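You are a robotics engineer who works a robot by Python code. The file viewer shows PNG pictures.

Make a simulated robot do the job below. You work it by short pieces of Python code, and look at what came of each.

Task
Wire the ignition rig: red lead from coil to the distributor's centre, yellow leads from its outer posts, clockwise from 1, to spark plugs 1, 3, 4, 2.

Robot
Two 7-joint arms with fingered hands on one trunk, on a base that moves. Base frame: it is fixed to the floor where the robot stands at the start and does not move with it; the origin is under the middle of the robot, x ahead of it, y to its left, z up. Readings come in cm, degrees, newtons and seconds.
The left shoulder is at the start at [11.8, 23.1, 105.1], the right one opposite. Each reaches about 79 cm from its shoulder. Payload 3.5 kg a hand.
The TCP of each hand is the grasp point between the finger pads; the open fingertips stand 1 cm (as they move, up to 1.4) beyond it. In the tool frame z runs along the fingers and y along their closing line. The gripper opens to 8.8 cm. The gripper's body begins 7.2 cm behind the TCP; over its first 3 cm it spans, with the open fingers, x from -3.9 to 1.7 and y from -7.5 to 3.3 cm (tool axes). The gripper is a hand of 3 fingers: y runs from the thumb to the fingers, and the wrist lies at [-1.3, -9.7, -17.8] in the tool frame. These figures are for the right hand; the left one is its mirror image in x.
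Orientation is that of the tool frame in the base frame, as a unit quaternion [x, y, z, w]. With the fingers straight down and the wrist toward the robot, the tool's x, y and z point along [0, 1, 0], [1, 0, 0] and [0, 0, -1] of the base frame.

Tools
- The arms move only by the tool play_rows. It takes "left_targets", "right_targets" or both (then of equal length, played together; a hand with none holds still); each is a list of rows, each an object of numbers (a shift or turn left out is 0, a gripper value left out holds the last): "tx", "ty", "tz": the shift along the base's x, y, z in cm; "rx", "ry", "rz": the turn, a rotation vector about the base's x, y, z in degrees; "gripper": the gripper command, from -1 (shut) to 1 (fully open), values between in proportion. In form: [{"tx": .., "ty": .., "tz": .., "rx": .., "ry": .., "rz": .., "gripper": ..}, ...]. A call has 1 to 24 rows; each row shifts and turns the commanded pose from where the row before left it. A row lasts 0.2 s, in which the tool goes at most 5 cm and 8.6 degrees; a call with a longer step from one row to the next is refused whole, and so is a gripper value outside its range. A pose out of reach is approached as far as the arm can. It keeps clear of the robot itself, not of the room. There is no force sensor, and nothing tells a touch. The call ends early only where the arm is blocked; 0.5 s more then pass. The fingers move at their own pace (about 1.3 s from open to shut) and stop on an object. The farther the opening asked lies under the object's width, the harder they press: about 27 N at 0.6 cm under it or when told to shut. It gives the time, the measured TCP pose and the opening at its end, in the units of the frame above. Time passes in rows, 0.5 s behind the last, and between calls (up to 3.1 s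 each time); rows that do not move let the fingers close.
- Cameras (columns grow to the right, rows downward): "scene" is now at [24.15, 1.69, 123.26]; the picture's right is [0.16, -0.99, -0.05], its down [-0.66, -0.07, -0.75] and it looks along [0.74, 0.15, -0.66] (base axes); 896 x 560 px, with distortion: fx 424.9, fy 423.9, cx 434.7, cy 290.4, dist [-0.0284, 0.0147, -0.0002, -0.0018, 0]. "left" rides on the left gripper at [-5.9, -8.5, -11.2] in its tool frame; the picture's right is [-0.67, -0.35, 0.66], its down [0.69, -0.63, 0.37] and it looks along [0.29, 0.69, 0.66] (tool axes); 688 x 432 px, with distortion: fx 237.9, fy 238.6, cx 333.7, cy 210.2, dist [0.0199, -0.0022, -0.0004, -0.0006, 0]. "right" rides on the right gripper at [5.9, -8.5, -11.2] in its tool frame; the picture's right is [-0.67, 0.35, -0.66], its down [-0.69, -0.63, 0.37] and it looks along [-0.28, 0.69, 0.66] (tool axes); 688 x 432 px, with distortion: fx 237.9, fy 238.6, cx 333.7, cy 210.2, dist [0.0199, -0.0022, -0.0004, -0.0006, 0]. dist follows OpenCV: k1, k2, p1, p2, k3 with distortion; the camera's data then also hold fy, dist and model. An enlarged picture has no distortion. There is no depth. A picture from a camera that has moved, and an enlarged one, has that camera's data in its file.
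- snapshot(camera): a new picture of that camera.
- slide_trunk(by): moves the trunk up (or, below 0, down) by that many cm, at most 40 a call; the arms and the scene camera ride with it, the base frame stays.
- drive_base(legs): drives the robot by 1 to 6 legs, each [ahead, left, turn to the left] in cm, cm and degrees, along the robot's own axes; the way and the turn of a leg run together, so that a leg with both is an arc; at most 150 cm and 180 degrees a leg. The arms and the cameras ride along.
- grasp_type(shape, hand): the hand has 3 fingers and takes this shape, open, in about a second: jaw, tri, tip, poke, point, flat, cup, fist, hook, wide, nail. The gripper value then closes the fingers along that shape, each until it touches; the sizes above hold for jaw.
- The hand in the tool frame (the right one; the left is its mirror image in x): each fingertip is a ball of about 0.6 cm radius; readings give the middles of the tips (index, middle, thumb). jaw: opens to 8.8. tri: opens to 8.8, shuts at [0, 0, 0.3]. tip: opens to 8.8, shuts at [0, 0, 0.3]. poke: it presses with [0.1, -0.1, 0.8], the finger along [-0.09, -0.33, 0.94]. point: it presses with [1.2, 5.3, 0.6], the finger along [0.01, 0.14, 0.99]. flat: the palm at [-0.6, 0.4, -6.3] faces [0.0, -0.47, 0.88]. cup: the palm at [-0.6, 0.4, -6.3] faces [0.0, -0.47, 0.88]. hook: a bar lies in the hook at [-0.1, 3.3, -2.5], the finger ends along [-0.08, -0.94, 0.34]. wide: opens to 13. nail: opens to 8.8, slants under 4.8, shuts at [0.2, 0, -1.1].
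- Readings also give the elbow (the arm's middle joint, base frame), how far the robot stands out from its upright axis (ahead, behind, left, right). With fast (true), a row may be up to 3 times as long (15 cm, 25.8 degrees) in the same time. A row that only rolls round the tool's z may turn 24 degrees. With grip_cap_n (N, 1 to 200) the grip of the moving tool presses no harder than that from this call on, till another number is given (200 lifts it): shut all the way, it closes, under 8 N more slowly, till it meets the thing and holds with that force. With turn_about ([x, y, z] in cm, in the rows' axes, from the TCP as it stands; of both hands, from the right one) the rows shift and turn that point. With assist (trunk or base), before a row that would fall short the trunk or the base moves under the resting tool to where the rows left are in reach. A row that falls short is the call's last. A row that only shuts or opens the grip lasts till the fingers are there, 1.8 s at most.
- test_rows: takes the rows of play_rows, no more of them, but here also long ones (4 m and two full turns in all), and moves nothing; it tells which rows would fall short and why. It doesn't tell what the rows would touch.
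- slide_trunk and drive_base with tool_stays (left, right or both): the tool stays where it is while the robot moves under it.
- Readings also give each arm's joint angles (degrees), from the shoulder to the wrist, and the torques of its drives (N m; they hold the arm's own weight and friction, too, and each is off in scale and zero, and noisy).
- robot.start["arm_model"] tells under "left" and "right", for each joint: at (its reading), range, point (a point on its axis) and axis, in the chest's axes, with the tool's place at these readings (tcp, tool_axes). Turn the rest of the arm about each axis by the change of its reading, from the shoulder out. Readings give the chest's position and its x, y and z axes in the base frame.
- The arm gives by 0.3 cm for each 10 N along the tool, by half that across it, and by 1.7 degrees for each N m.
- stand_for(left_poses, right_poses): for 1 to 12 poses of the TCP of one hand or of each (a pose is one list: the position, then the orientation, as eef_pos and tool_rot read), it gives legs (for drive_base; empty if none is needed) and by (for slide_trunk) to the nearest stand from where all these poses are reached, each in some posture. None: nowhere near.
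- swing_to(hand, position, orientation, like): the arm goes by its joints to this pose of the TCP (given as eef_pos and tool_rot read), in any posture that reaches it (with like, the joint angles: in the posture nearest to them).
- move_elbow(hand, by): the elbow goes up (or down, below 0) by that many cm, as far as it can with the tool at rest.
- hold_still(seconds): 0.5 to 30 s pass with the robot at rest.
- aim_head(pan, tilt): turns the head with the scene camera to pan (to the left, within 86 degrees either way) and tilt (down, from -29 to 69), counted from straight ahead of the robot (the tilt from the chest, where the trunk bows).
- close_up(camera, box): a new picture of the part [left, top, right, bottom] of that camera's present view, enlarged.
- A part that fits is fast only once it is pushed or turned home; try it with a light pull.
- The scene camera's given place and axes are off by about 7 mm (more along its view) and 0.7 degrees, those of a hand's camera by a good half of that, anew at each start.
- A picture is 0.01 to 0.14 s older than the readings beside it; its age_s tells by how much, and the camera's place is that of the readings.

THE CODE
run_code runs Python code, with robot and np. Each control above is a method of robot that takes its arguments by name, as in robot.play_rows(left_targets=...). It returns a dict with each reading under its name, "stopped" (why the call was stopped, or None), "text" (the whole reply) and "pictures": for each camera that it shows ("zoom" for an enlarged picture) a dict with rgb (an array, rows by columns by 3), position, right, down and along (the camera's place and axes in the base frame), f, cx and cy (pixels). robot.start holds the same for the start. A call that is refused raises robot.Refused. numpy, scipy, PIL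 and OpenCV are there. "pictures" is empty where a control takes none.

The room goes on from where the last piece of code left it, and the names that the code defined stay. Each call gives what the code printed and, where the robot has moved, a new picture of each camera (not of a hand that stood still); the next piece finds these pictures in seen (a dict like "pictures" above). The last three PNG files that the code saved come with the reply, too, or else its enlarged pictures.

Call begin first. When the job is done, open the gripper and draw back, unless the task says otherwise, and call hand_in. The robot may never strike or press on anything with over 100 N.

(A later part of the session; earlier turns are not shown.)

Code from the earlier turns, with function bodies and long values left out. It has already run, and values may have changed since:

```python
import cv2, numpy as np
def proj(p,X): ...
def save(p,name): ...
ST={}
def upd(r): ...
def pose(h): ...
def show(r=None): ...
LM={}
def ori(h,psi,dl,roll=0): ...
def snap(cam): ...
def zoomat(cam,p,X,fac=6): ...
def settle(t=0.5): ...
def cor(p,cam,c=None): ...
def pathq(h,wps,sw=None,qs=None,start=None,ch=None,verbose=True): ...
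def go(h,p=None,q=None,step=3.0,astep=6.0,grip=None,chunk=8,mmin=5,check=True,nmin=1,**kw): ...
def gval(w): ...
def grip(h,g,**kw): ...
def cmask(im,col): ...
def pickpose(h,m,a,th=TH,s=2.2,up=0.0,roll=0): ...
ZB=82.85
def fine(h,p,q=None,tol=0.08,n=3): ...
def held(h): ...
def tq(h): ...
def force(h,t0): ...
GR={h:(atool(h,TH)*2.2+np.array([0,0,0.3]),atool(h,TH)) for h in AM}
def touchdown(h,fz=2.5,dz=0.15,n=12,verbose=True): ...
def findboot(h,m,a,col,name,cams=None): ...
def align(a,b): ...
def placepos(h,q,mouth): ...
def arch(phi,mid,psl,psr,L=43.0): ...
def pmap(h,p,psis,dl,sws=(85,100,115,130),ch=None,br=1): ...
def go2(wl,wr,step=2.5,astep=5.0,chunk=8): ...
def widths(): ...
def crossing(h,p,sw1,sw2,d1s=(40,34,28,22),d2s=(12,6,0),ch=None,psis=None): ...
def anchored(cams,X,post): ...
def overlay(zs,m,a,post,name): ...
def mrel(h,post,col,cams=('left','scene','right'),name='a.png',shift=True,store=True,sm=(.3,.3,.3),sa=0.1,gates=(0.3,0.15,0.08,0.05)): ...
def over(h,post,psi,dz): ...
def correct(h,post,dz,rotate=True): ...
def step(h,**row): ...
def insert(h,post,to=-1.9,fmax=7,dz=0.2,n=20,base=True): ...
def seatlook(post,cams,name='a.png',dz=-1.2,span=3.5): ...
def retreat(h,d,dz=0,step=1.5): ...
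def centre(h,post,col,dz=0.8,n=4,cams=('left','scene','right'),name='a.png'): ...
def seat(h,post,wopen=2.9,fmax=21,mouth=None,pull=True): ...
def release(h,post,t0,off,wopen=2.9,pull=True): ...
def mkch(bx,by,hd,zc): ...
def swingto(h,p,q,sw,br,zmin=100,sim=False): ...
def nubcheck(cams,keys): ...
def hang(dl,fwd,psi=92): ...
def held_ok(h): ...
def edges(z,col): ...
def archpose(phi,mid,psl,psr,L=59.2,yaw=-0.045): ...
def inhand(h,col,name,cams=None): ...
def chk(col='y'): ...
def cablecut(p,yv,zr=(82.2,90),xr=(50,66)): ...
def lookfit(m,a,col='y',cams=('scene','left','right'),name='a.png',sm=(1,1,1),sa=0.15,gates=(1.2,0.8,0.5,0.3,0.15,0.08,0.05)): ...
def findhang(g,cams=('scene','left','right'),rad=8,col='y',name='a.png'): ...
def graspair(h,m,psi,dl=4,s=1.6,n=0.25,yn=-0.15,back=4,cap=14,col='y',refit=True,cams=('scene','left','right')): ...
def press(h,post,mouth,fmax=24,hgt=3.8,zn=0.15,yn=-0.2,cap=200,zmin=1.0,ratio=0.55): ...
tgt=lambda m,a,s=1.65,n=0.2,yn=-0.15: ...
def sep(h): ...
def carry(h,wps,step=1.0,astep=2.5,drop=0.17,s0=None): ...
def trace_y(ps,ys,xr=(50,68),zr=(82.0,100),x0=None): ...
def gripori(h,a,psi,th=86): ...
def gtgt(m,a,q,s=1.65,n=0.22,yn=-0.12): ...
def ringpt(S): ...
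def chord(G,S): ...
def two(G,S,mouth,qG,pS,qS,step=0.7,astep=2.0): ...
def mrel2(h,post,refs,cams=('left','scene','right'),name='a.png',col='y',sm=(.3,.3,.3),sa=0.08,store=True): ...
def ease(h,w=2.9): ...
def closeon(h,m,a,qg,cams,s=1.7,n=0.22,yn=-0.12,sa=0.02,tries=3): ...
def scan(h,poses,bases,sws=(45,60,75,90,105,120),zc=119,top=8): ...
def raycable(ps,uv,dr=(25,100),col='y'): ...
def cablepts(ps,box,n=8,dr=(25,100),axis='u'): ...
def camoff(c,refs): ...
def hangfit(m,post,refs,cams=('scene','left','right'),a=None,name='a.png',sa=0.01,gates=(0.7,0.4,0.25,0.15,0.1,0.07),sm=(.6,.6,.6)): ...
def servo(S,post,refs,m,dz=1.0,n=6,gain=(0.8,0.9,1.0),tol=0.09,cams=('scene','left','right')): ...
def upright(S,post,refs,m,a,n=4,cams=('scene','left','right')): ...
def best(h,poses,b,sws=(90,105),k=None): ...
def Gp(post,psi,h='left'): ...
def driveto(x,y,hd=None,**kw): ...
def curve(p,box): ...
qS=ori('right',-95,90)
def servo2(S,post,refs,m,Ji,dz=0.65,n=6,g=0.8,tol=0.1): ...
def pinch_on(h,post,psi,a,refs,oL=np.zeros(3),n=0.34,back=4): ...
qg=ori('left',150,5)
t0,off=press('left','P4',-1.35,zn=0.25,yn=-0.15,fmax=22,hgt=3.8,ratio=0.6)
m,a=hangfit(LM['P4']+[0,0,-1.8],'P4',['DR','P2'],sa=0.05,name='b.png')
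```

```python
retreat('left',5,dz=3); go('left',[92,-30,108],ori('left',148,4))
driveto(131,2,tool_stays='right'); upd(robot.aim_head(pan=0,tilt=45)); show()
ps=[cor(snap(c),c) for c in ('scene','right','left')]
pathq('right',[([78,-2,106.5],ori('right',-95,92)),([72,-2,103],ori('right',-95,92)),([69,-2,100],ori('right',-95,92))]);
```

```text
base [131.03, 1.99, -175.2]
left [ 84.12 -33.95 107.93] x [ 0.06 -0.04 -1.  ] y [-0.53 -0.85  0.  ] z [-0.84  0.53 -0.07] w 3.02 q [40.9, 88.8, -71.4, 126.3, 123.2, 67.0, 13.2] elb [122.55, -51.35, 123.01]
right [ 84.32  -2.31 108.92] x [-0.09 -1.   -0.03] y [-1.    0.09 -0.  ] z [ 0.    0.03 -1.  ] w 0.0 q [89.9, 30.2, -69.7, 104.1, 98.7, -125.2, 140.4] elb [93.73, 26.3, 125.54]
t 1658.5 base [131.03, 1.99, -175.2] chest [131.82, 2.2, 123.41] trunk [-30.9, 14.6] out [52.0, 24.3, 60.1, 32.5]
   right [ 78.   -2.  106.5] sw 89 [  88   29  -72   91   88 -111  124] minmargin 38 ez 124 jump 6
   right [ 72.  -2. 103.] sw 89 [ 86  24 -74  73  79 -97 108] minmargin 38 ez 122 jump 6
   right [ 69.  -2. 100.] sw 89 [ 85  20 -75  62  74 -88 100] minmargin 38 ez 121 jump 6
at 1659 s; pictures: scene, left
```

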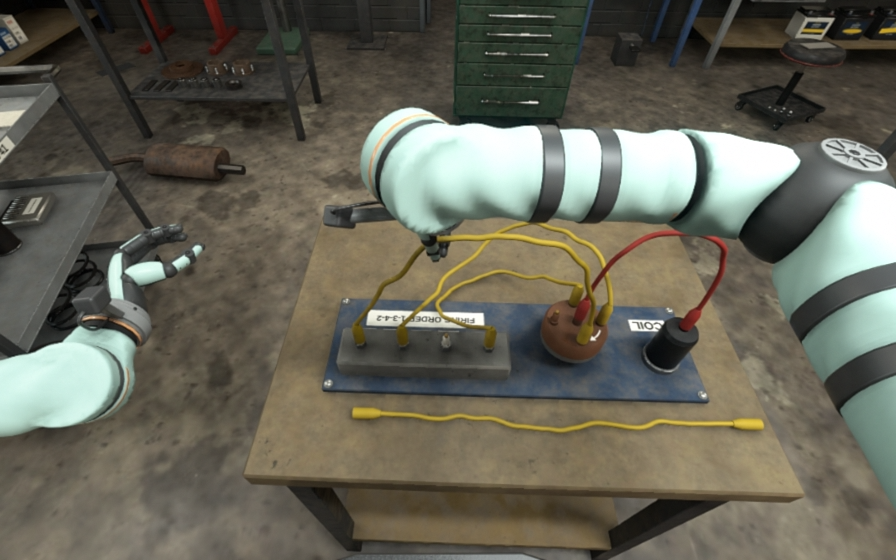

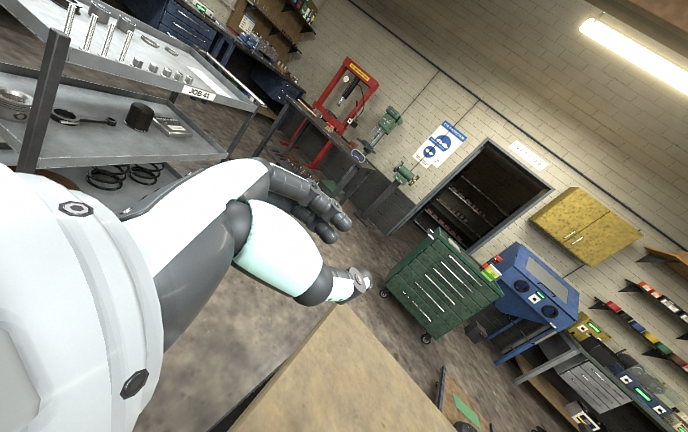

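```python
qq=ori('right',-95,92); settle(); t0=tq('right')
for P in ([78,-2.3,106.8],[72.5,-2.5,103.3]):
    go('right',P,qq,step=0.8)
settle(); print(ST['right_gripper_width'])
ps=[cor(snap(c),c) for c in ('scene','right')]
for X in ([0,0,8],[0,0,12]): print(proj(ps[0],LM['DR']+X),proj(ps[1],LM['DR']+X))
```

```text
0.0
[571.55 279.04] [444.87 475.06]
[578.98 259.11] [504.99 498.64]
at 1665 s; pictures: scene, right
```

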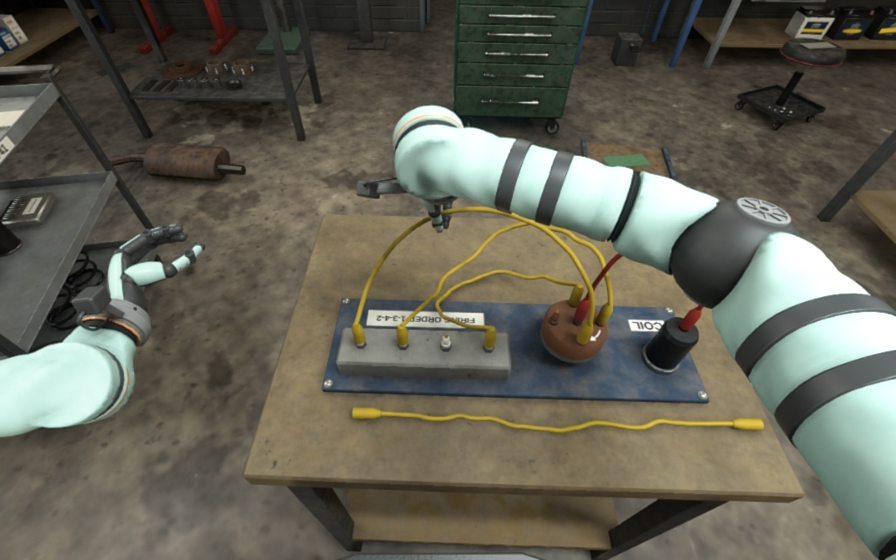

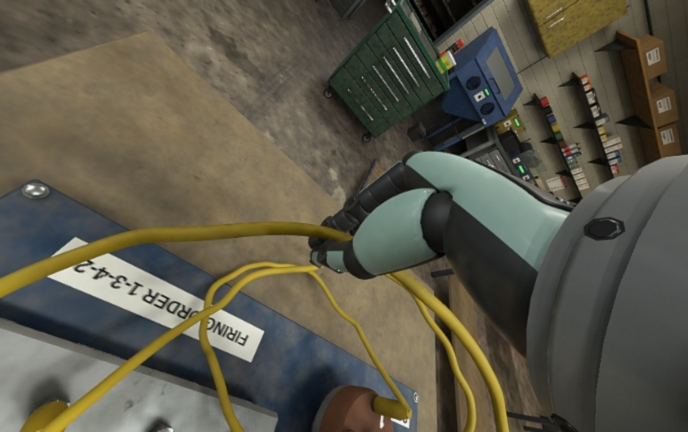

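```python
go('right',[68.8,-3,99],qq,step=0.8); settle()
grip('right',gval(4.6)); settle(1.0)
go('right',[69.5,-3,108],qq,step=1.0); go('right',[82,0,122],qS,step=2.5); settle(1); show()
```

```text
left [ 84.08 -33.95 107.95] x [ 0.06 -0.04 -1.  ] y [-0.53 -0.85 -0.  ] z [-0.84  0.53 -0.07] w 3.02 q [40.9, 88.8, -71.4, 126.3, 123.2, 67.0, 13.2] elb [122.86, -51.25, 123.27]
right [ 81.89   0.13 122.17] x [-0.09 -1.    0.  ] y [-1.    0.09  0.  ] z [-0. -0. -1.] w 4.5 q [101.5, 37.8, -61.5, 98.0, 113.5, -128.7, 132.3] elb [94.88, 28.73, 133.01]
t 1674.9 base [131.03, 1.99, -175.2] chest [131.96, 2.28, 123.48] trunk [-30.9, 14.6] out [54.4, 24.3, 60.1, 34.9]
at 1675 s; pictures: scene, right
```

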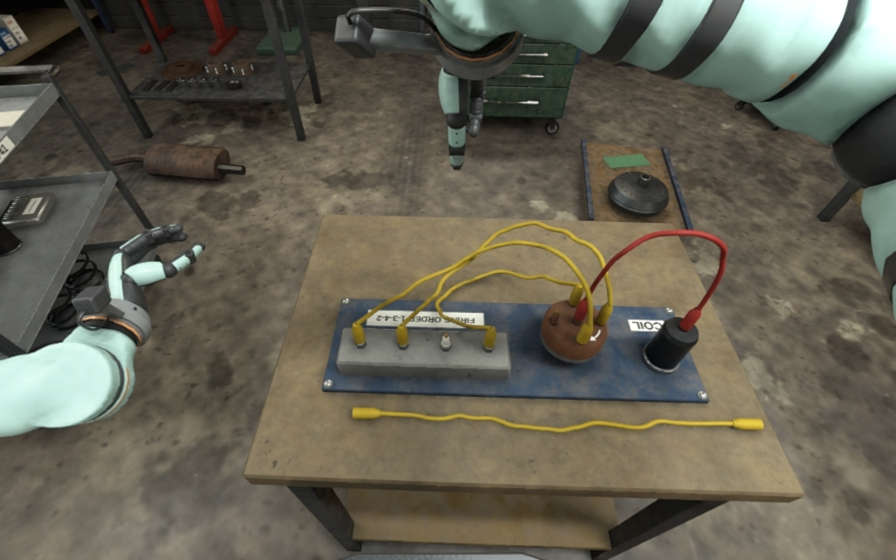

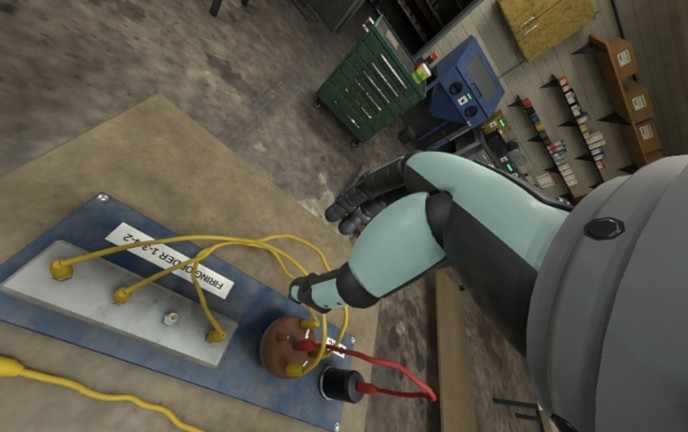

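```python
ps=[cor(snap(c),c) for c in ('scene','right')]
zs_=cor(zoomat('scene',ps[0],LM['DR']+[0,0,5],4),'scene'); zr=cor(zoomat('right',ps[1],LM['DR']+[0,0,5],3),'right')
for z,n in((zs_,'a.png'),(zr,'b.png')):
    im=z['rgb'].copy()
    for dz in range(0,16,3):
        u,v=proj(z,LM['DR']+[0,0,dz]); cv2.circle(im,(int(u),int(v)),4,(0,255,255),1)
    save(im,n)
for uv in [(590,310),(588,290),(578,272),(563,256),(545,247),(520,242),(490,247)]:
    X,sc=raycable(ps,uv,dr=(35,70)); print(uv,X,sc,X-LM['DR'])
```

```text
(590, 310) [82.47 19.48 97.6 ] -0.36 [2.9  3.02 4.92]
(588, 290) [ 81.07  18.67 100.24] -0.7 [1.49 2.22 7.57]
(578, 272) [ 82.07  15.99 104.77] -0.43 [ 2.49 -0.46 12.09]
(563, 256) [ 83.12  13.09 108.49] -0.38 [ 3.54 -3.36 15.82]
(545, 247) [ 84.34  10.33 110.94] -0.51 [ 4.76 -6.12 18.26]
(520, 242) [ 86.7    6.93 113.66] -0.41 [ 7.12 -9.52 20.99]
(490, 247) [70.44  5.39 97.14] -0.63 [ -9.14 -11.07   4.46]
at 1675 s; pictures: a.png, b.png
```

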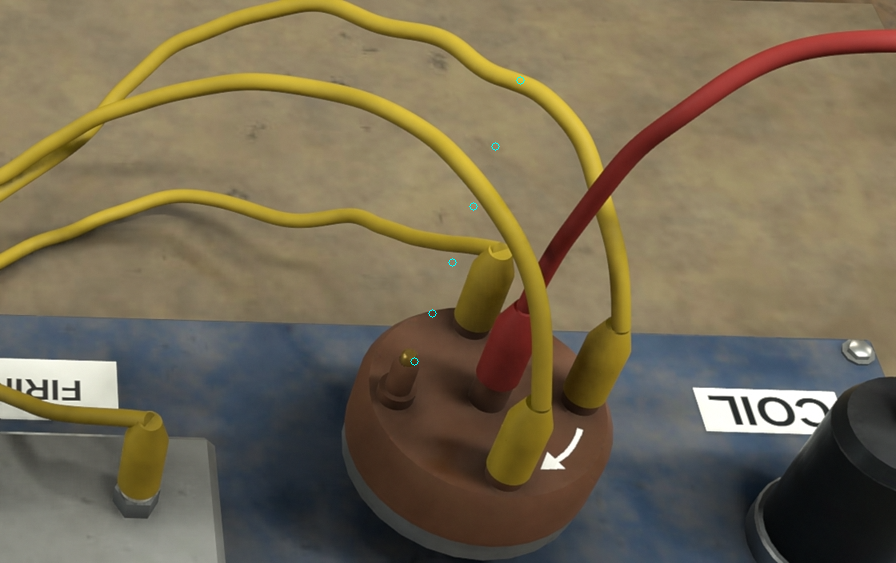

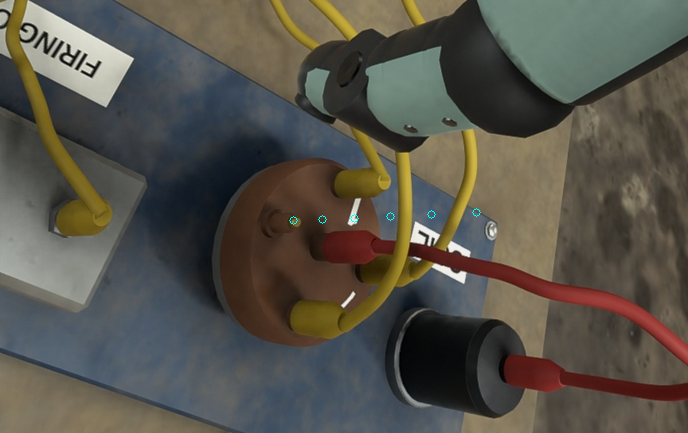

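```python
driveto(141,4)
go('left',[92,-32,112],ori('left',145,4))
swingto('left',[93,-30,112],ori('left',90,88),95,-1,sim=True)
swingto('left',[93,-30,112],ori('left',90,88),95,-1)
go('right',[95,14,112],qS); 
mC=np.array([94.0,-14.0,ZB]); aC=np.array([0.03,-1,0.])
P_,Q_=pickpose('left',mC,aC,th=88,s=1.7,up=6); go('left',[94,-18,102],Q_); go('left',P_,Q_); settle()
mC,aC=findboot('left',mC,aC,'y','a.png'); show()
```

```text
base [140.81, 4.33, -175.1]
swing left [ 73.  85. -62. 111.  95. -71.  65.] tcp box [ 91.84 -32.26 110.41] [ 94.89 -18.71 114.75]
swing left [ 73.  85. -62. 111.  95. -71.  65.] tcp box [ 91.84 -32.26 110.41] [ 94.89 -18.71 114.75]
  -> [72.0, 85.3, -60.5, 111.6, 95.4, -71.9, 65.0]
flat mouth [ 94.44 -14.01  82.85] axis [0.061, -0.998, 0.0] n [284] grow -0.003
left [ 94.09 -12.15  89.23] x [ 0.03 -1.    0.04] y [-1.   -0.03  0.  ] z [-0.   -0.04 -1.  ] w 2.98 q [58.9, 46.8, -75.0, 108.3, 52.9, -85.0, 104.6] elb [116.25, -37.65, 113.62]
right [ 95.07  14.15 112.1 ] x [-0.09 -1.    0.  ] y [-1.    0.09  0.  ] z [-0. -0. -1.] w 4.5 q [80.5, 57.8, -59.2, 125.5, 101.2, -121.6, 131.7] elb [108.1, 42.89, 125.88]
t 1687.0 base [140.8, 4.33, -175.1] chest [141.91, 4.42, 123.47] trunk [-31.0, 14.4] out [53.2, 25.3, 45.8, 47.7]
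at 1687 s; pictures: scene, right, left, a.png
```

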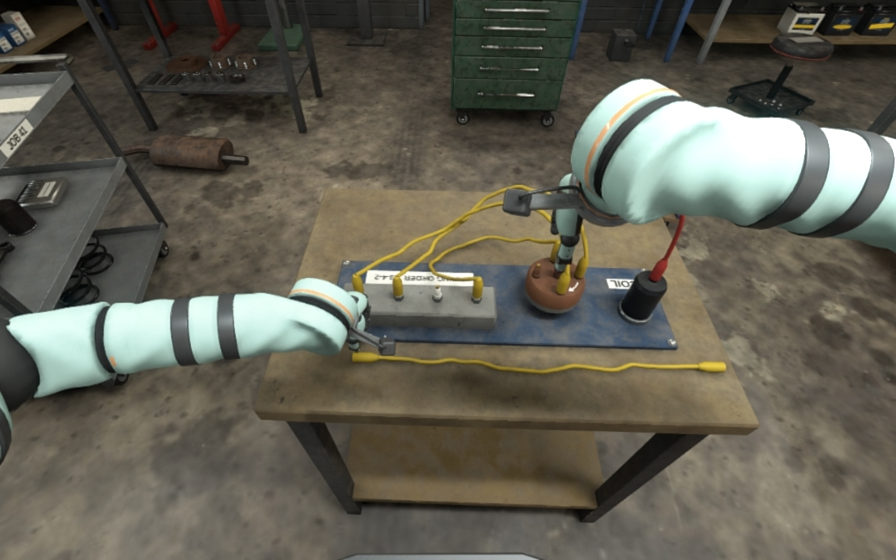

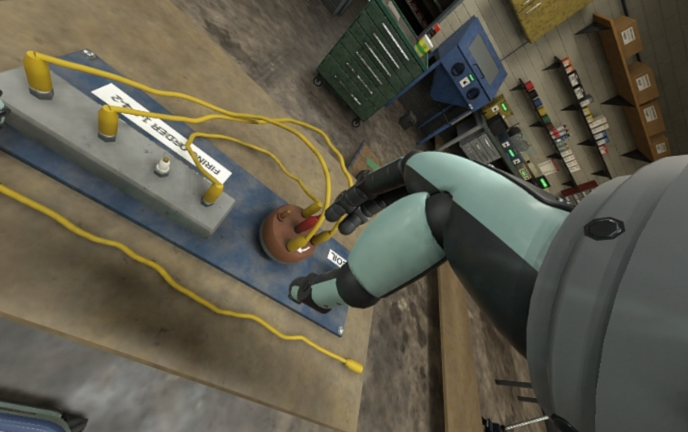

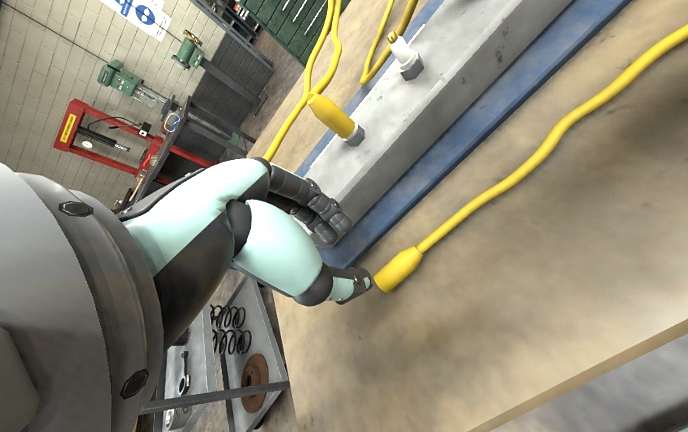

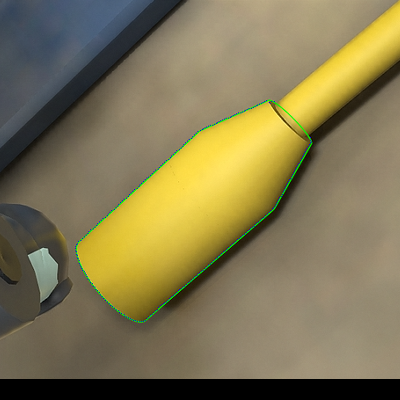

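```python
h='left'
P_,Q_=pickpose(h,mC,aC,th=84,s=1.8,up=2.5); go(h,P_,Q_)
P_,Q_=pickpose(h,mC,aC,th=84,s=1.8,up=0.65); go(h,P_,Q_,step=0.8); print('fine',fine(h,P_,Q_,n=2))
t0=touchdown(h,fz=2.5,verbose=True); print('down',pose(h)[0],force(h,t0))
step(h,tz=0.28); settle(); print(pose(h)[0],force(h,t0))
grip(h,-1,grip_cap_n=14); settle(0.8); print('closed',sep(h),ST[h+'_gripper_width'],ST[h+'_fingertips'])
p,q=pose(h); GR[h]=(q.inv().apply(mC-p),q.inv().apply(aC)); inhand(h,'y','a.png')
```

```text
fine [-0.01  0.08  0.06]
   [ 94.35 -12.17  83.38] [ 0.12 -0.32  0.23]
   [ 94.24 -12.12  83.1 ] [-0.21  0.31  0.18]
   [ 94.38 -12.35  83.07] [ 0.58 -0.63  2.46]
   [ 94.23 -12.2   83.06] [ 0.06 -1.19  4.21]
down [ 94.23 -12.2   83.06] [ 0.06 -1.19  4.21]
[ 94.16 -12.19  83.18] [-0.12  0.15  0.01]
closed 2.41 1.04 [[-0.82, 0.98, 0.47], [0.84, 0.91, 0.34], [-0.03, -1.46, 0.22]]
left s 1.87 nearest [-0.04 -0.25  0.5 ] theta 84 ay 0.023 n [155] w 1.04
at 1698 s; pictures: scene, left, a.png
```

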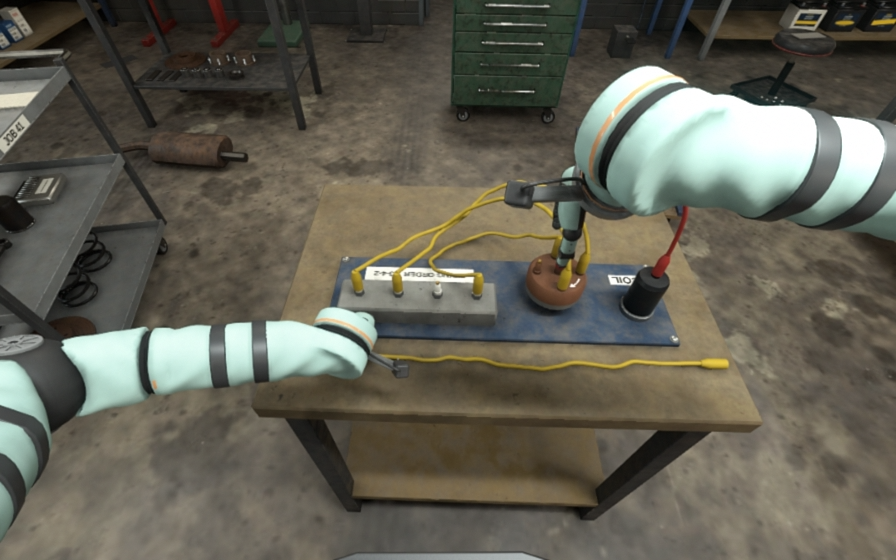

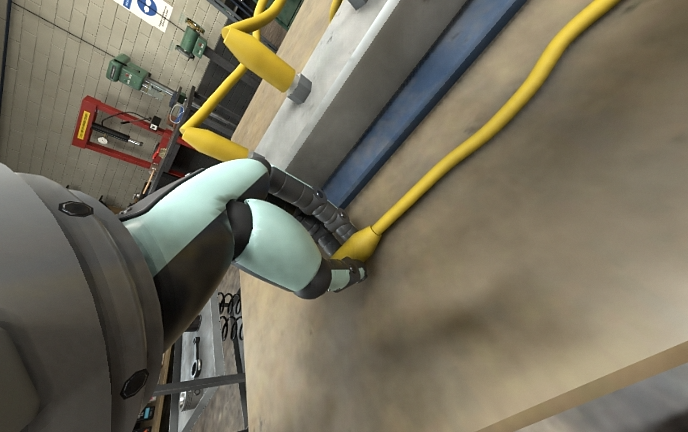

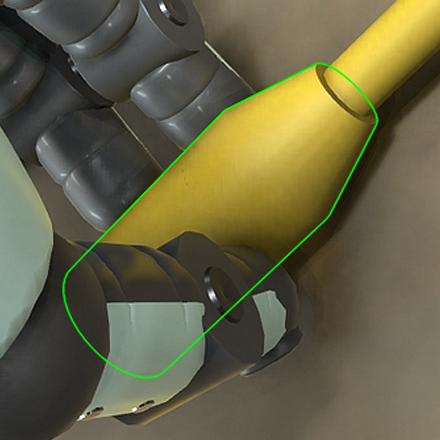

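```python
grip(h,gval(2.8)); settle(); step(h,tz=-0.22,tx=0.12); settle(); print(pose(h)[0],force(h,t0))
grip(h,-1,grip_cap_n=14); settle(0.8); print('closed',sep(h),ST[h+'_gripper_width'],ST[h+'_fingertips'])
p,q=pose(h); GR[h]=(q.inv().apply(mC-p),q.inv().apply(aC)); inhand(h,'y','a.png')
pathq('left',[([94.6,-12,86],ori('left',93,100)),([95.2,-11.3,90],ori('left',92,106)),([95.6,-10.3,94],ori('left',91,111)),([95.8,-9.3,97.5],ori('left',91,114))]);
```

```text
[ 94.32 -12.26  83.12] [-0.84 -0.52  1.45]
closed 2.26 1.09 [[-0.78, 0.95, 0.41], [0.67, 1.14, 0.28], [-0.02, -1.22, 0.22]]
left s 1.96 nearest [-0.   -0.09  0.19] theta 89 ay 0.015 n [151] w 1.09
   left [ 94.6 -12.   86. ] sw 83 [ 58  41 -77 104  52 -95 107] minmargin 40 ez 111 jump 8
   left [ 95.2 -11.3  90. ] sw 83 [  63   40  -77  108   62 -108  111] minmargin 36 ez 111 jump 8
   left [ 95.6 -10.3  94. ] sw 83 [  68   38  -76  111   72 -121  115] minmargin 33 ez 111 jump 8
   left [95.8 -9.3 97.5] sw 83 [  72   36  -74  111   82 -131  120] minmargin 33 ez 111 jump 8
at 1703 s; pictures: scene, a.png
```

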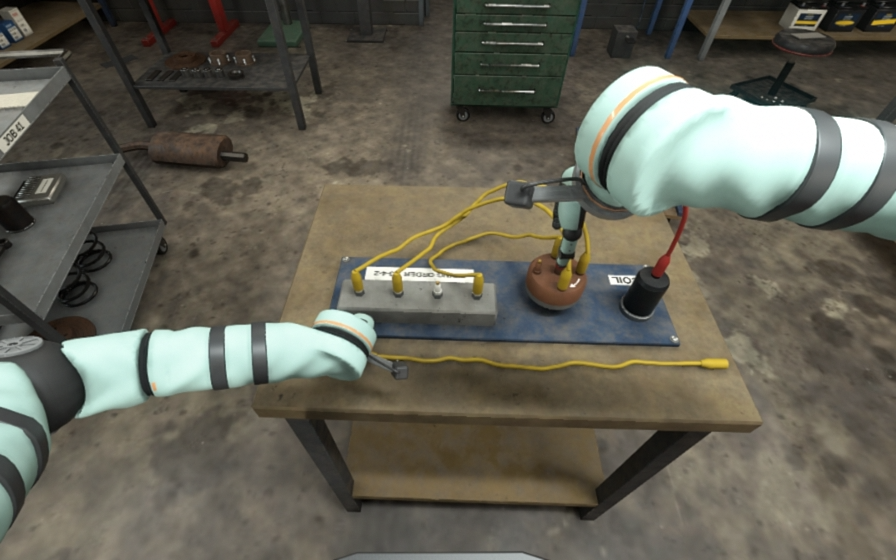

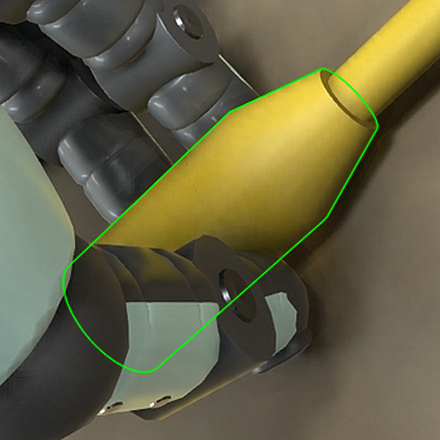

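```python
grip('right',gval(3.8)); go('right',[96,19,103],ori('right',-92,78))
ok=carry('left',[([94.6,-12,86],ori('left',93,100)),([95.2,-11.3,90],ori('left',92,106)),([95.6,-10.3,94],ori('left',91,111)),([95.8,-9.3,97.5],ori('left',91,114))],step=0.7,astep=1.5,drop=0.15)
print(ok); settle(); inhand('left','y','a.png'); m,a=held('left'); print(m-4.2*a,a)
ps=[cor(snap(c),c) for c in ('right','scene','left')]
```

```text
at [ 94.6 -12.   86. ] sep 2.39 1.11
  at [ 95.2 -11.3  90. ] sep 2.34 1.1
  at [ 95.6 -10.3  94. ] sep 2.34 1.09
  at [95.8 -9.3 97.5] sep 2.34 1.09
True
left s 1.73 nearest [ 0.   -0.11  0.25] theta 90 ay 0.021 n [150] w 1.09
[95.88 -7.11 96.22] [-0.01 -0.91  0.4 ]
at 1712 s; pictures: scene, right, left, a.png
```

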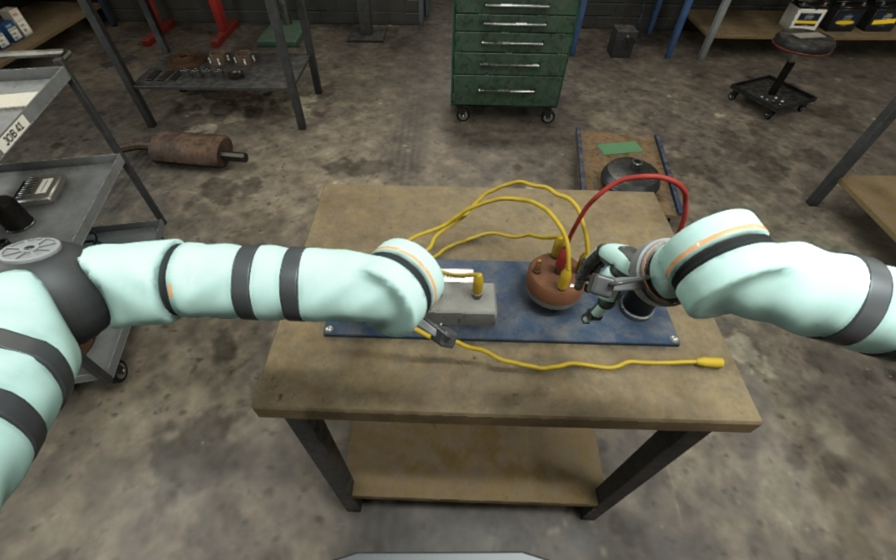

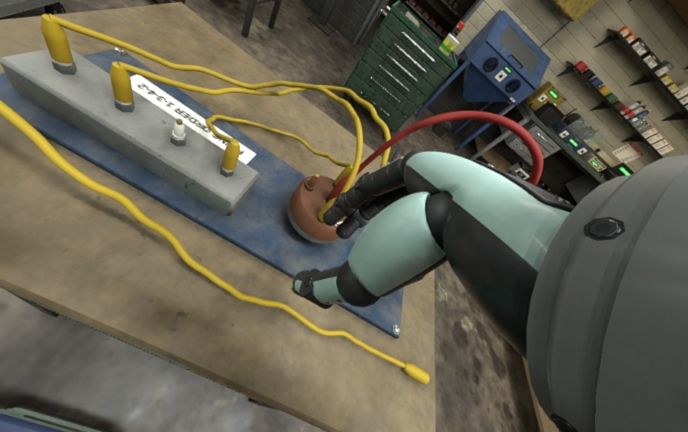

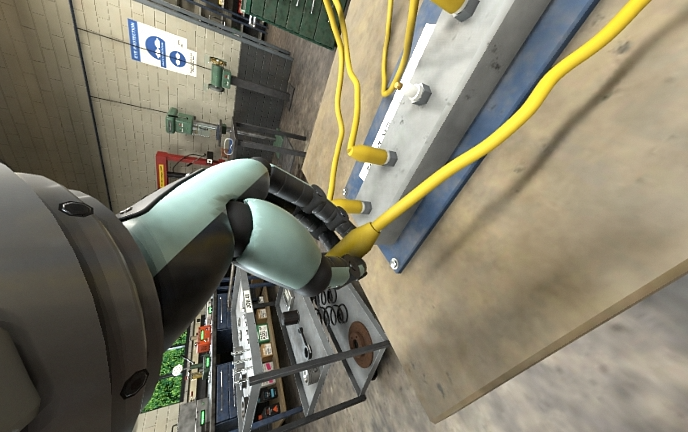

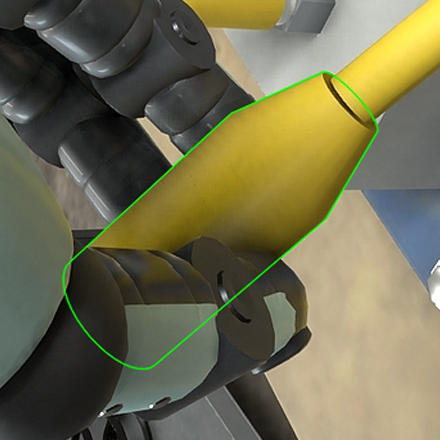

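```python
pA=ps[0]; pSc=ps[1]
go('right',pose('right')[0]+[-3,0,3],step=2); settle(); pB=cor(snap('right'),'right')
msk=cmask(pA['rgb'],'y'); pts=[m-4.2*a]
for u,vg in [(20,122),(50,152),(80,181),(115,198),(145,222),(168,240),(188,262),(215,280),(240,296),(275,304),(300,320),(320,333)]:
    vs=np.where(msk[vg-12:vg+13,u])[0]; v=vg-12+vs.mean()
    X,sc=raycable([pA,pB,pSc],(u,v),dr=(22,42)); pts.append(X); print((u,round(v)),X,sc,round(np.linalg.norm(np.diff(pts,axis=0),axis=1).sum(),1))
```

```text
(20, 124) [95.99 -2.68 94.39] 0.26 4.8
(50, 151) [95.84 -1.34 92.64] -0.85 7.0
(80, 177) [95.64  0.31 90.77] 0.36 9.5
(115, 195) [95.44  3.18 90.86] -0.56 12.4
(145, 220) [95.27  5.7  89.06] -0.71 15.5
(168, 236) [95.02  7.88 88.06] -0.73 17.9
(188, 260) [95.54 10.65 86.67] -0.8 21.0
(215, 279) [95.4  13.99 85.34] -0.8 24.6
(240, 296) [95.35 17.34 84.8 ] -0.84 28.0
(275, 304) [93.87 21.57 84.09] -0.8 32.6
(300, 317) [93.16 25.63 82.83] -0.76 36.9
(320, 330) [93.25 29.02 82.78] -0.69 40.3
at 1714 s; pictures: scene, right
```

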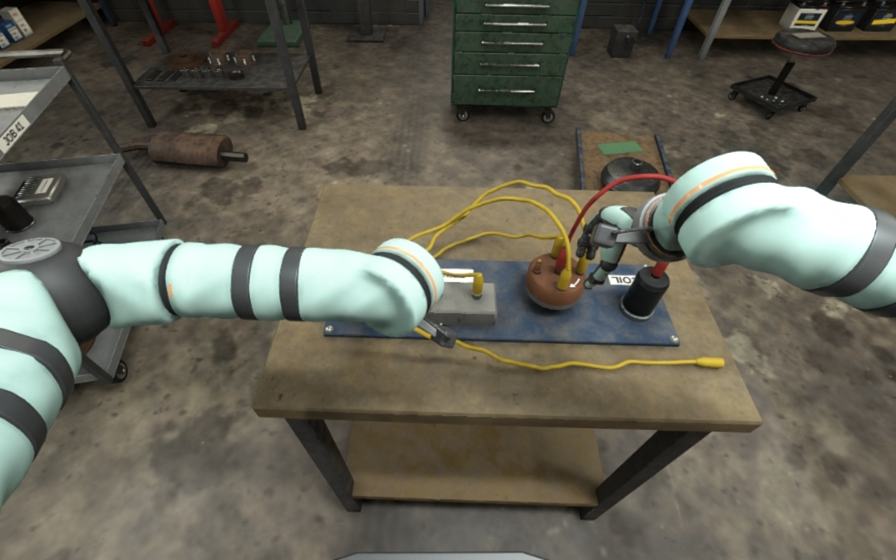

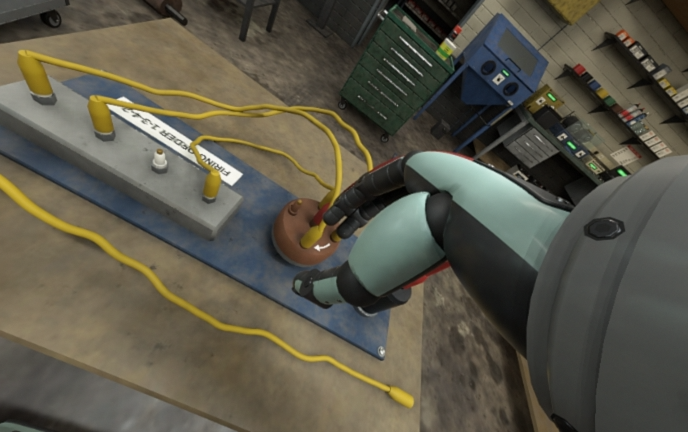

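```python
ok=carry('left',[([95.8,-8.8,99.0],ori('left',91,115))],step=0.5,astep=1.5,drop=0.1)
Xc=np.array([95.45,13.2,86.25]); qc=ori('right',-90,72); zc=qc.apply([0,0,1])
go('right',Xc-10*zc+[0,1,0],qc); go('right',Xc-4*zc,qc,step=2); settle(); pA=cor(snap('right'),'right')
go('right',Xc-1.2*zc,qc,step=1.0); settle(); pB2=cor(snap('right'),'right'); save(pA,'a.png')
print(proj(pA,Xc),proj(pB2,Xc),sep('left'))
msk=cmask(pA['rgb'],'y')
for u in (230,250,265,280):
    vs=np.where(msk[190:300,u])[0]
    if len(vs): v=190+vs.mean(); X,sc=raycable([pA,pB2],(u,v),dr=(14,26)); print((u,round(v)),X,sc,qc.inv().apply(X-Xc))
```

```text
at [95.8 -8.8 99. ] sep 2.34 1.09
[285.84 261.49] [312.87 249.63] 2.34
(230, 203) [95.06  7.91 88.31] -0.36 [ 5.67  0.39 -0.33]
(250, 233) [95.36  9.95 86.87] -0.38 [3.28 0.09 0.42]
(265, 250) [95.76 11.5  86.66] -0.35 [ 1.74 -0.31  0.13]
(280, 262) [95.72 12.88 86.17] -0.36 [ 0.28 -0.27  0.18]
at 1720 s; pictures: scene, right, left, a.png
```

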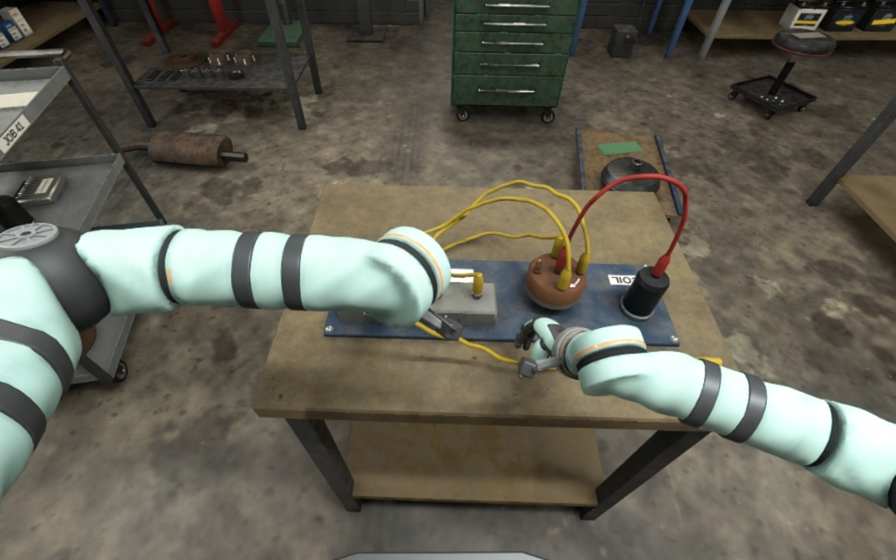

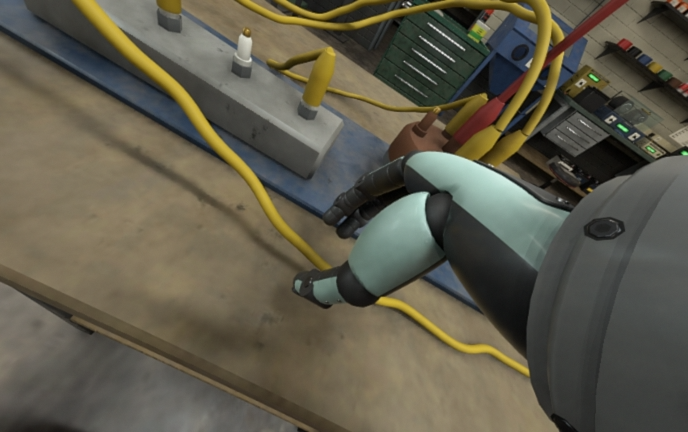

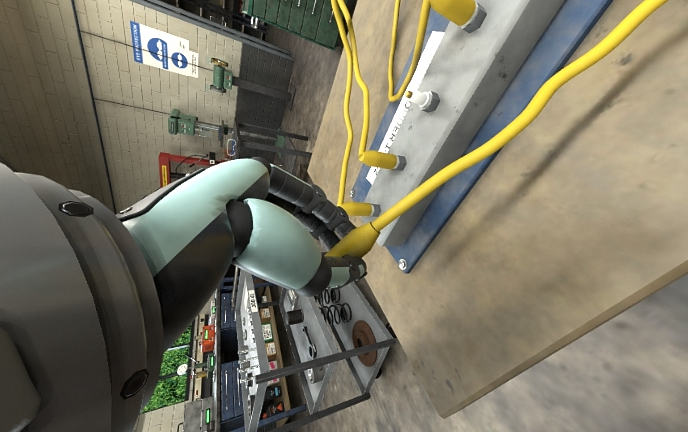

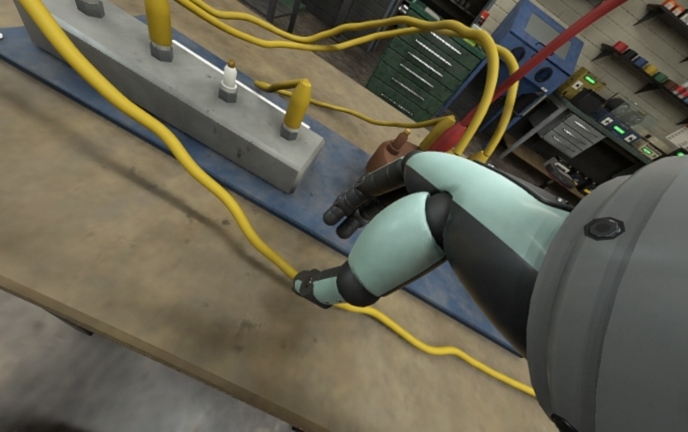

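```python
Xc=np.array([95.7,13.15,86.1])
go('right',Xc+1.9*zc,qc,step=0.7); print(fine('right',Xc+1.9*zc,qc,n=2))
p=cor(snap('right'),'right'); save(zoomat('right',p,Xc,3),'a.png')
grip('right',-0.98,grip_cap_n=4); settle(1.0); print(ST['right_gripper_width'],ST['right_fingertips'],sep('left'),chord('left','right'))
p=cor(snap('right'),'right'); save(zoomat('right',p,Xc,3),'b.png')
```

```text
[ 0.   -0.06 -0.  ]
0.01 [[0.64, 0.38, 0.35], [-1.01, -0.06, 0.29], [-0.09, -0.5, 0.35]] 2.34 23.0
at 1727 s; pictures: scene, right, a.png, b.png
```

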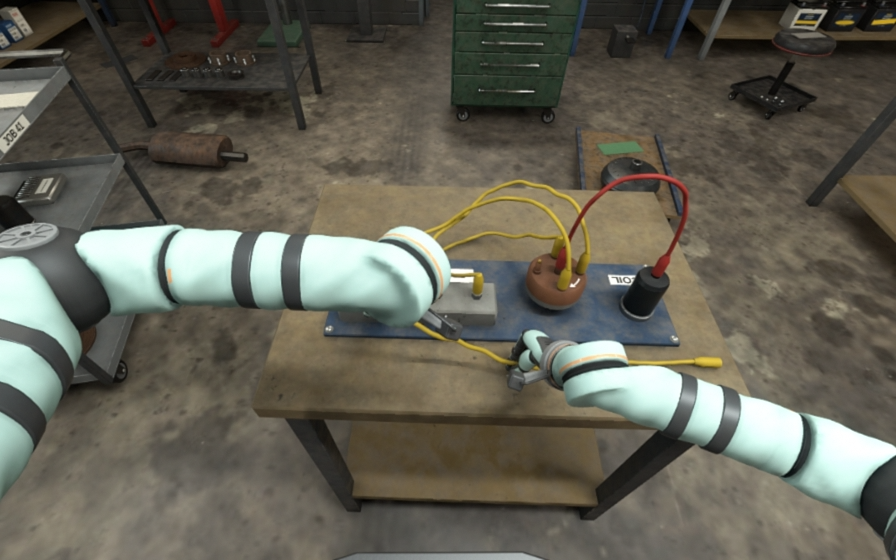

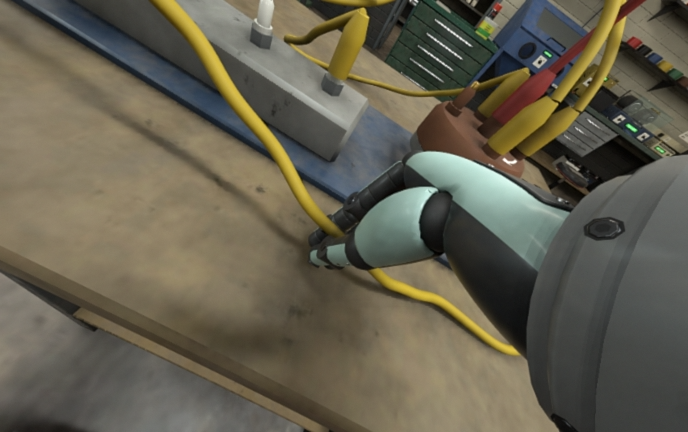

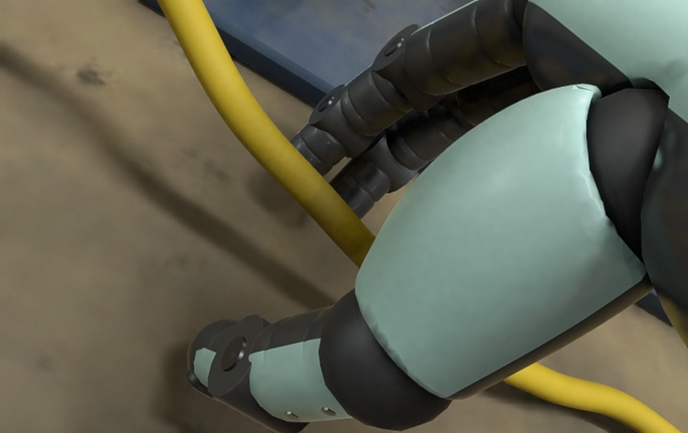

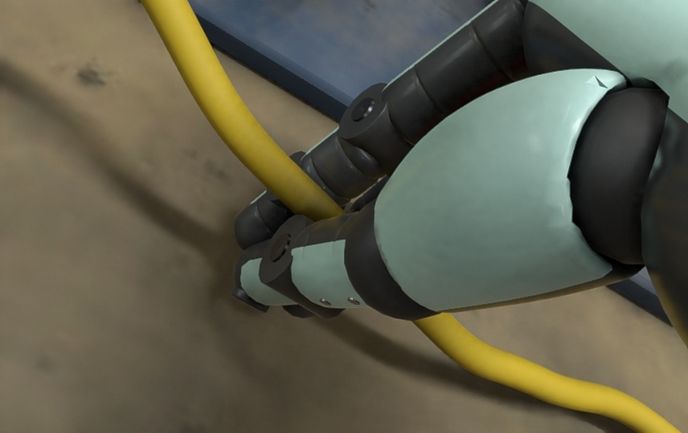

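```python
grip('right',gval(3.2)); settle()
go('right',Xc+2.5*zc,qc,step=0.4,check=False); print(fine('right',Xc+2.5*zc,qc,n=2),pose('right')[0])
grip('right',-0.98,grip_cap_n=4); settle(1.0); print(ST['right_gripper_width'],ST['right_fingertips'],sep('left'),chord('left','right'))
p=cor(snap('right'),'right'); save(zoomat('right',p,Xc,3),'b.png')
```

```text
[ 0.17  0.08 -0.  ] [95.87 12.46 83.72]
0.0 [[0.62, 0.29, 0.26], [-0.86, 0.08, 0.38], [0.04, -0.32, 0.35]] 2.25 23.2
at 1735 s; pictures: scene, right, b.png
```

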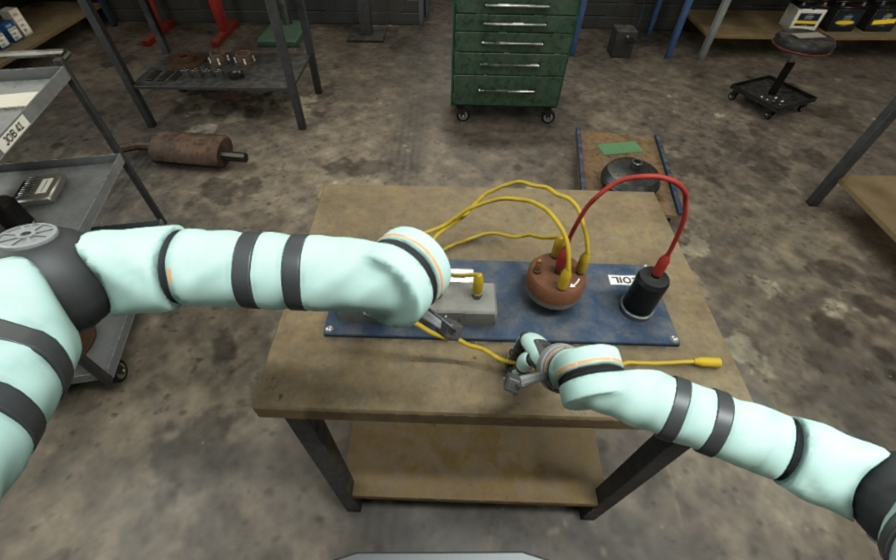

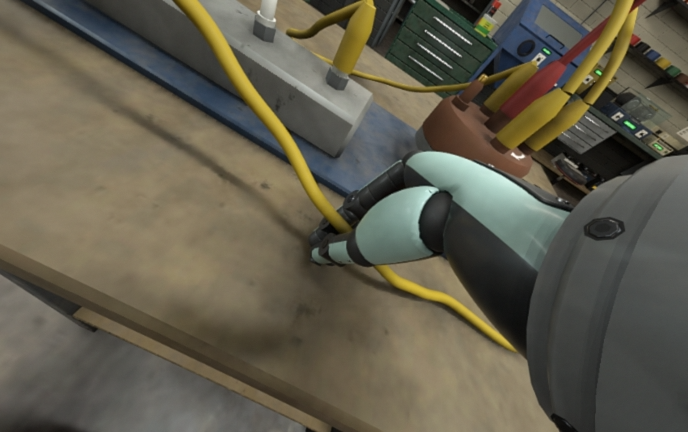

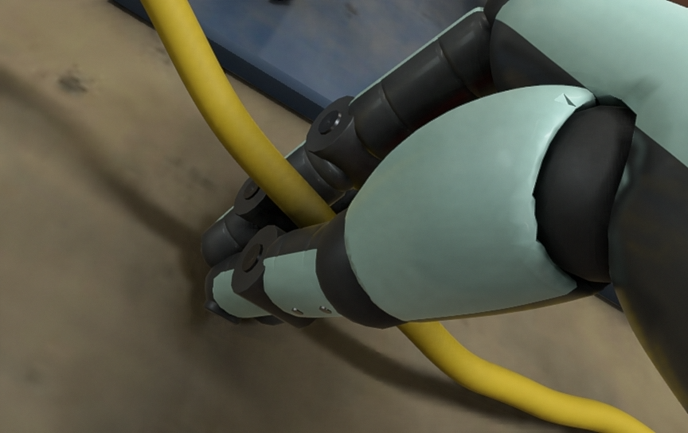

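```python
ring=ringpt('right'); m,a=held('left'); ch0=chord('left','right'); print(ring,ch0)
for al,e,dS,dzr in [(23,19,76,0.3),(14,11,81,0.8),(4,3,87,1.5),(-6,-2,92,2.0),(-10.5,-3,94,2.0)]:
    rg=ring+[0,0,dzr]; tail=rg+ch0*np.array([0,-np.cos(np.radians(al)),np.sin(np.radians(al))])
    qG=ori('left',91,90+e); av=qG.apply(GR['left'][1]); qs_=ori('right',-90,dS)
    go2((placepos('left',qG,tail+4.2*av),qG),(rg+2.3*qs_.apply([0,0,1]),qs_),step=0.8,astep=2); print(sep('left'),chord('left','right'),pose('left')[0])
settle(); grip('left',gval(3.2)); settle()
go('left',pose('left')[0]+[1,-2,10],step=1.5); go('left',[94,-28,112],ori('left',90,88)); settle()
```

```text
[95.87 13.18 85.9 ] 23.2
2.32 23.0 [ 95.55 -10.44  96.14]
2.32 23.5 [ 95.85 -11.82  93.16]
2.34 22.9 [ 95.77 -12.27  89.26]
2.31 23.3 [ 95.65 -12.25  85.64]
2.33 23.3 [ 95.8  -12.35  83.73]
at 1749 s; pictures: scene, right, left
```

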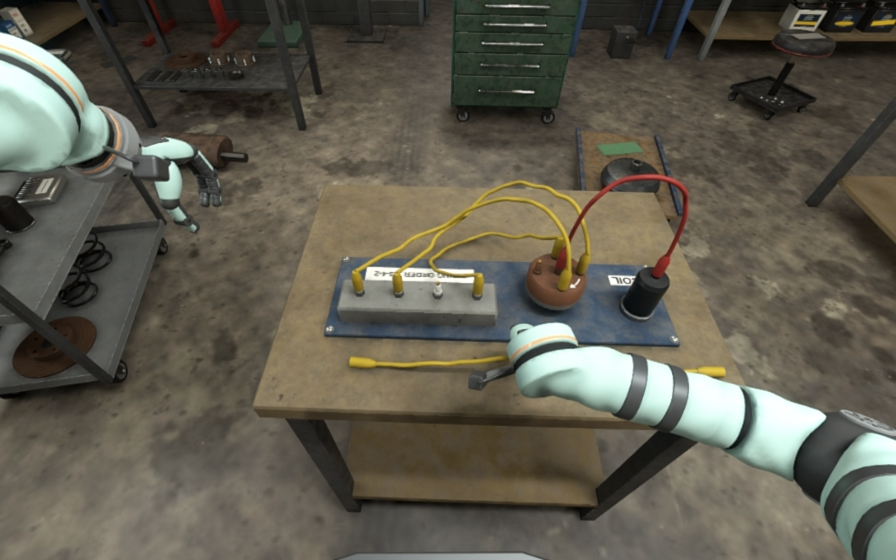

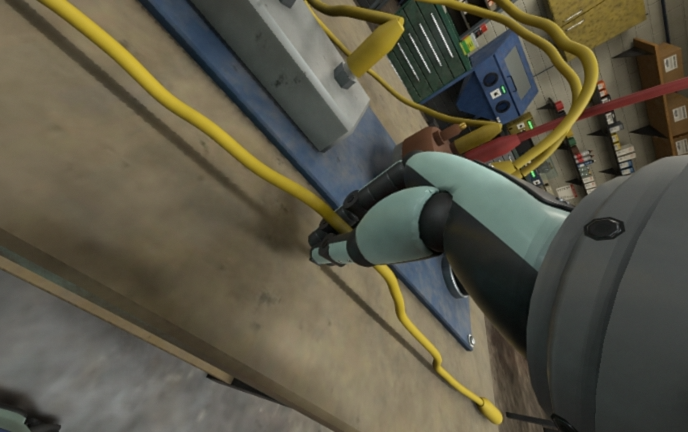

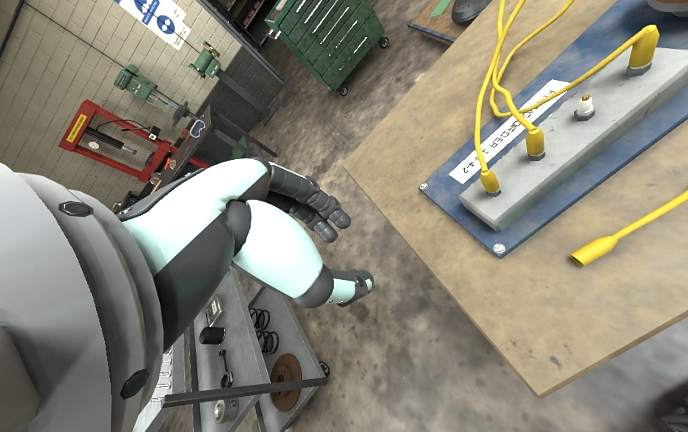

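```python
swingto('left',[90,-29,110],ori('left',145,4),95,+1)
qS=ori('right',-93,90)
for P in ([96,12.5,92],[96,12,99],[95.5,11,106],[95,10,113],[94,8,119],[93.5,6,123]):
    go('right',P,qS,step=1.0)
settle(2.0); upd(robot.aim_head(pan=0,tilt=38)); show()
```

```text
swing left [ 33.  79. -50. 122. 138.  56.  -1.] tcp box [ 89.87 -29.   110.  ] [ 96.16 -14.29 115.58]
  -> [34.5, 80.5, -52.2, 122.5, 137.4, 56.8, 0.3]
left [ 89.92 -28.96 110.02] x [ 0.06 -0.04 -1.  ] y [-0.57 -0.82 -0.  ] z [-0.82  0.57 -0.07] w 3.36 q [34.6, 80.8, -52.1, 122.8, 137.6, 57.0, 0.1] elb [131.32, -48.85, 118.77]
right [ 93.41   6.13 122.78] x [-0.05 -1.   -0.  ] y [-1.    0.05 -0.  ] z [ 0.  0. -1.] w 0.0 q [97.1, 43.4, -53.2, 105.9, 120.0, -137.5, 134.9] elb [105.07, 33.83, 131.27]
t 1767.6 base [140.8, 4.33, -175.1] chest [141.65, 4.32, 122.7] trunk [-30.4, 15.1] out [56.1, 25.3, 58.8, 38.9]
at 1768 s; pictures: scene, right, left
```

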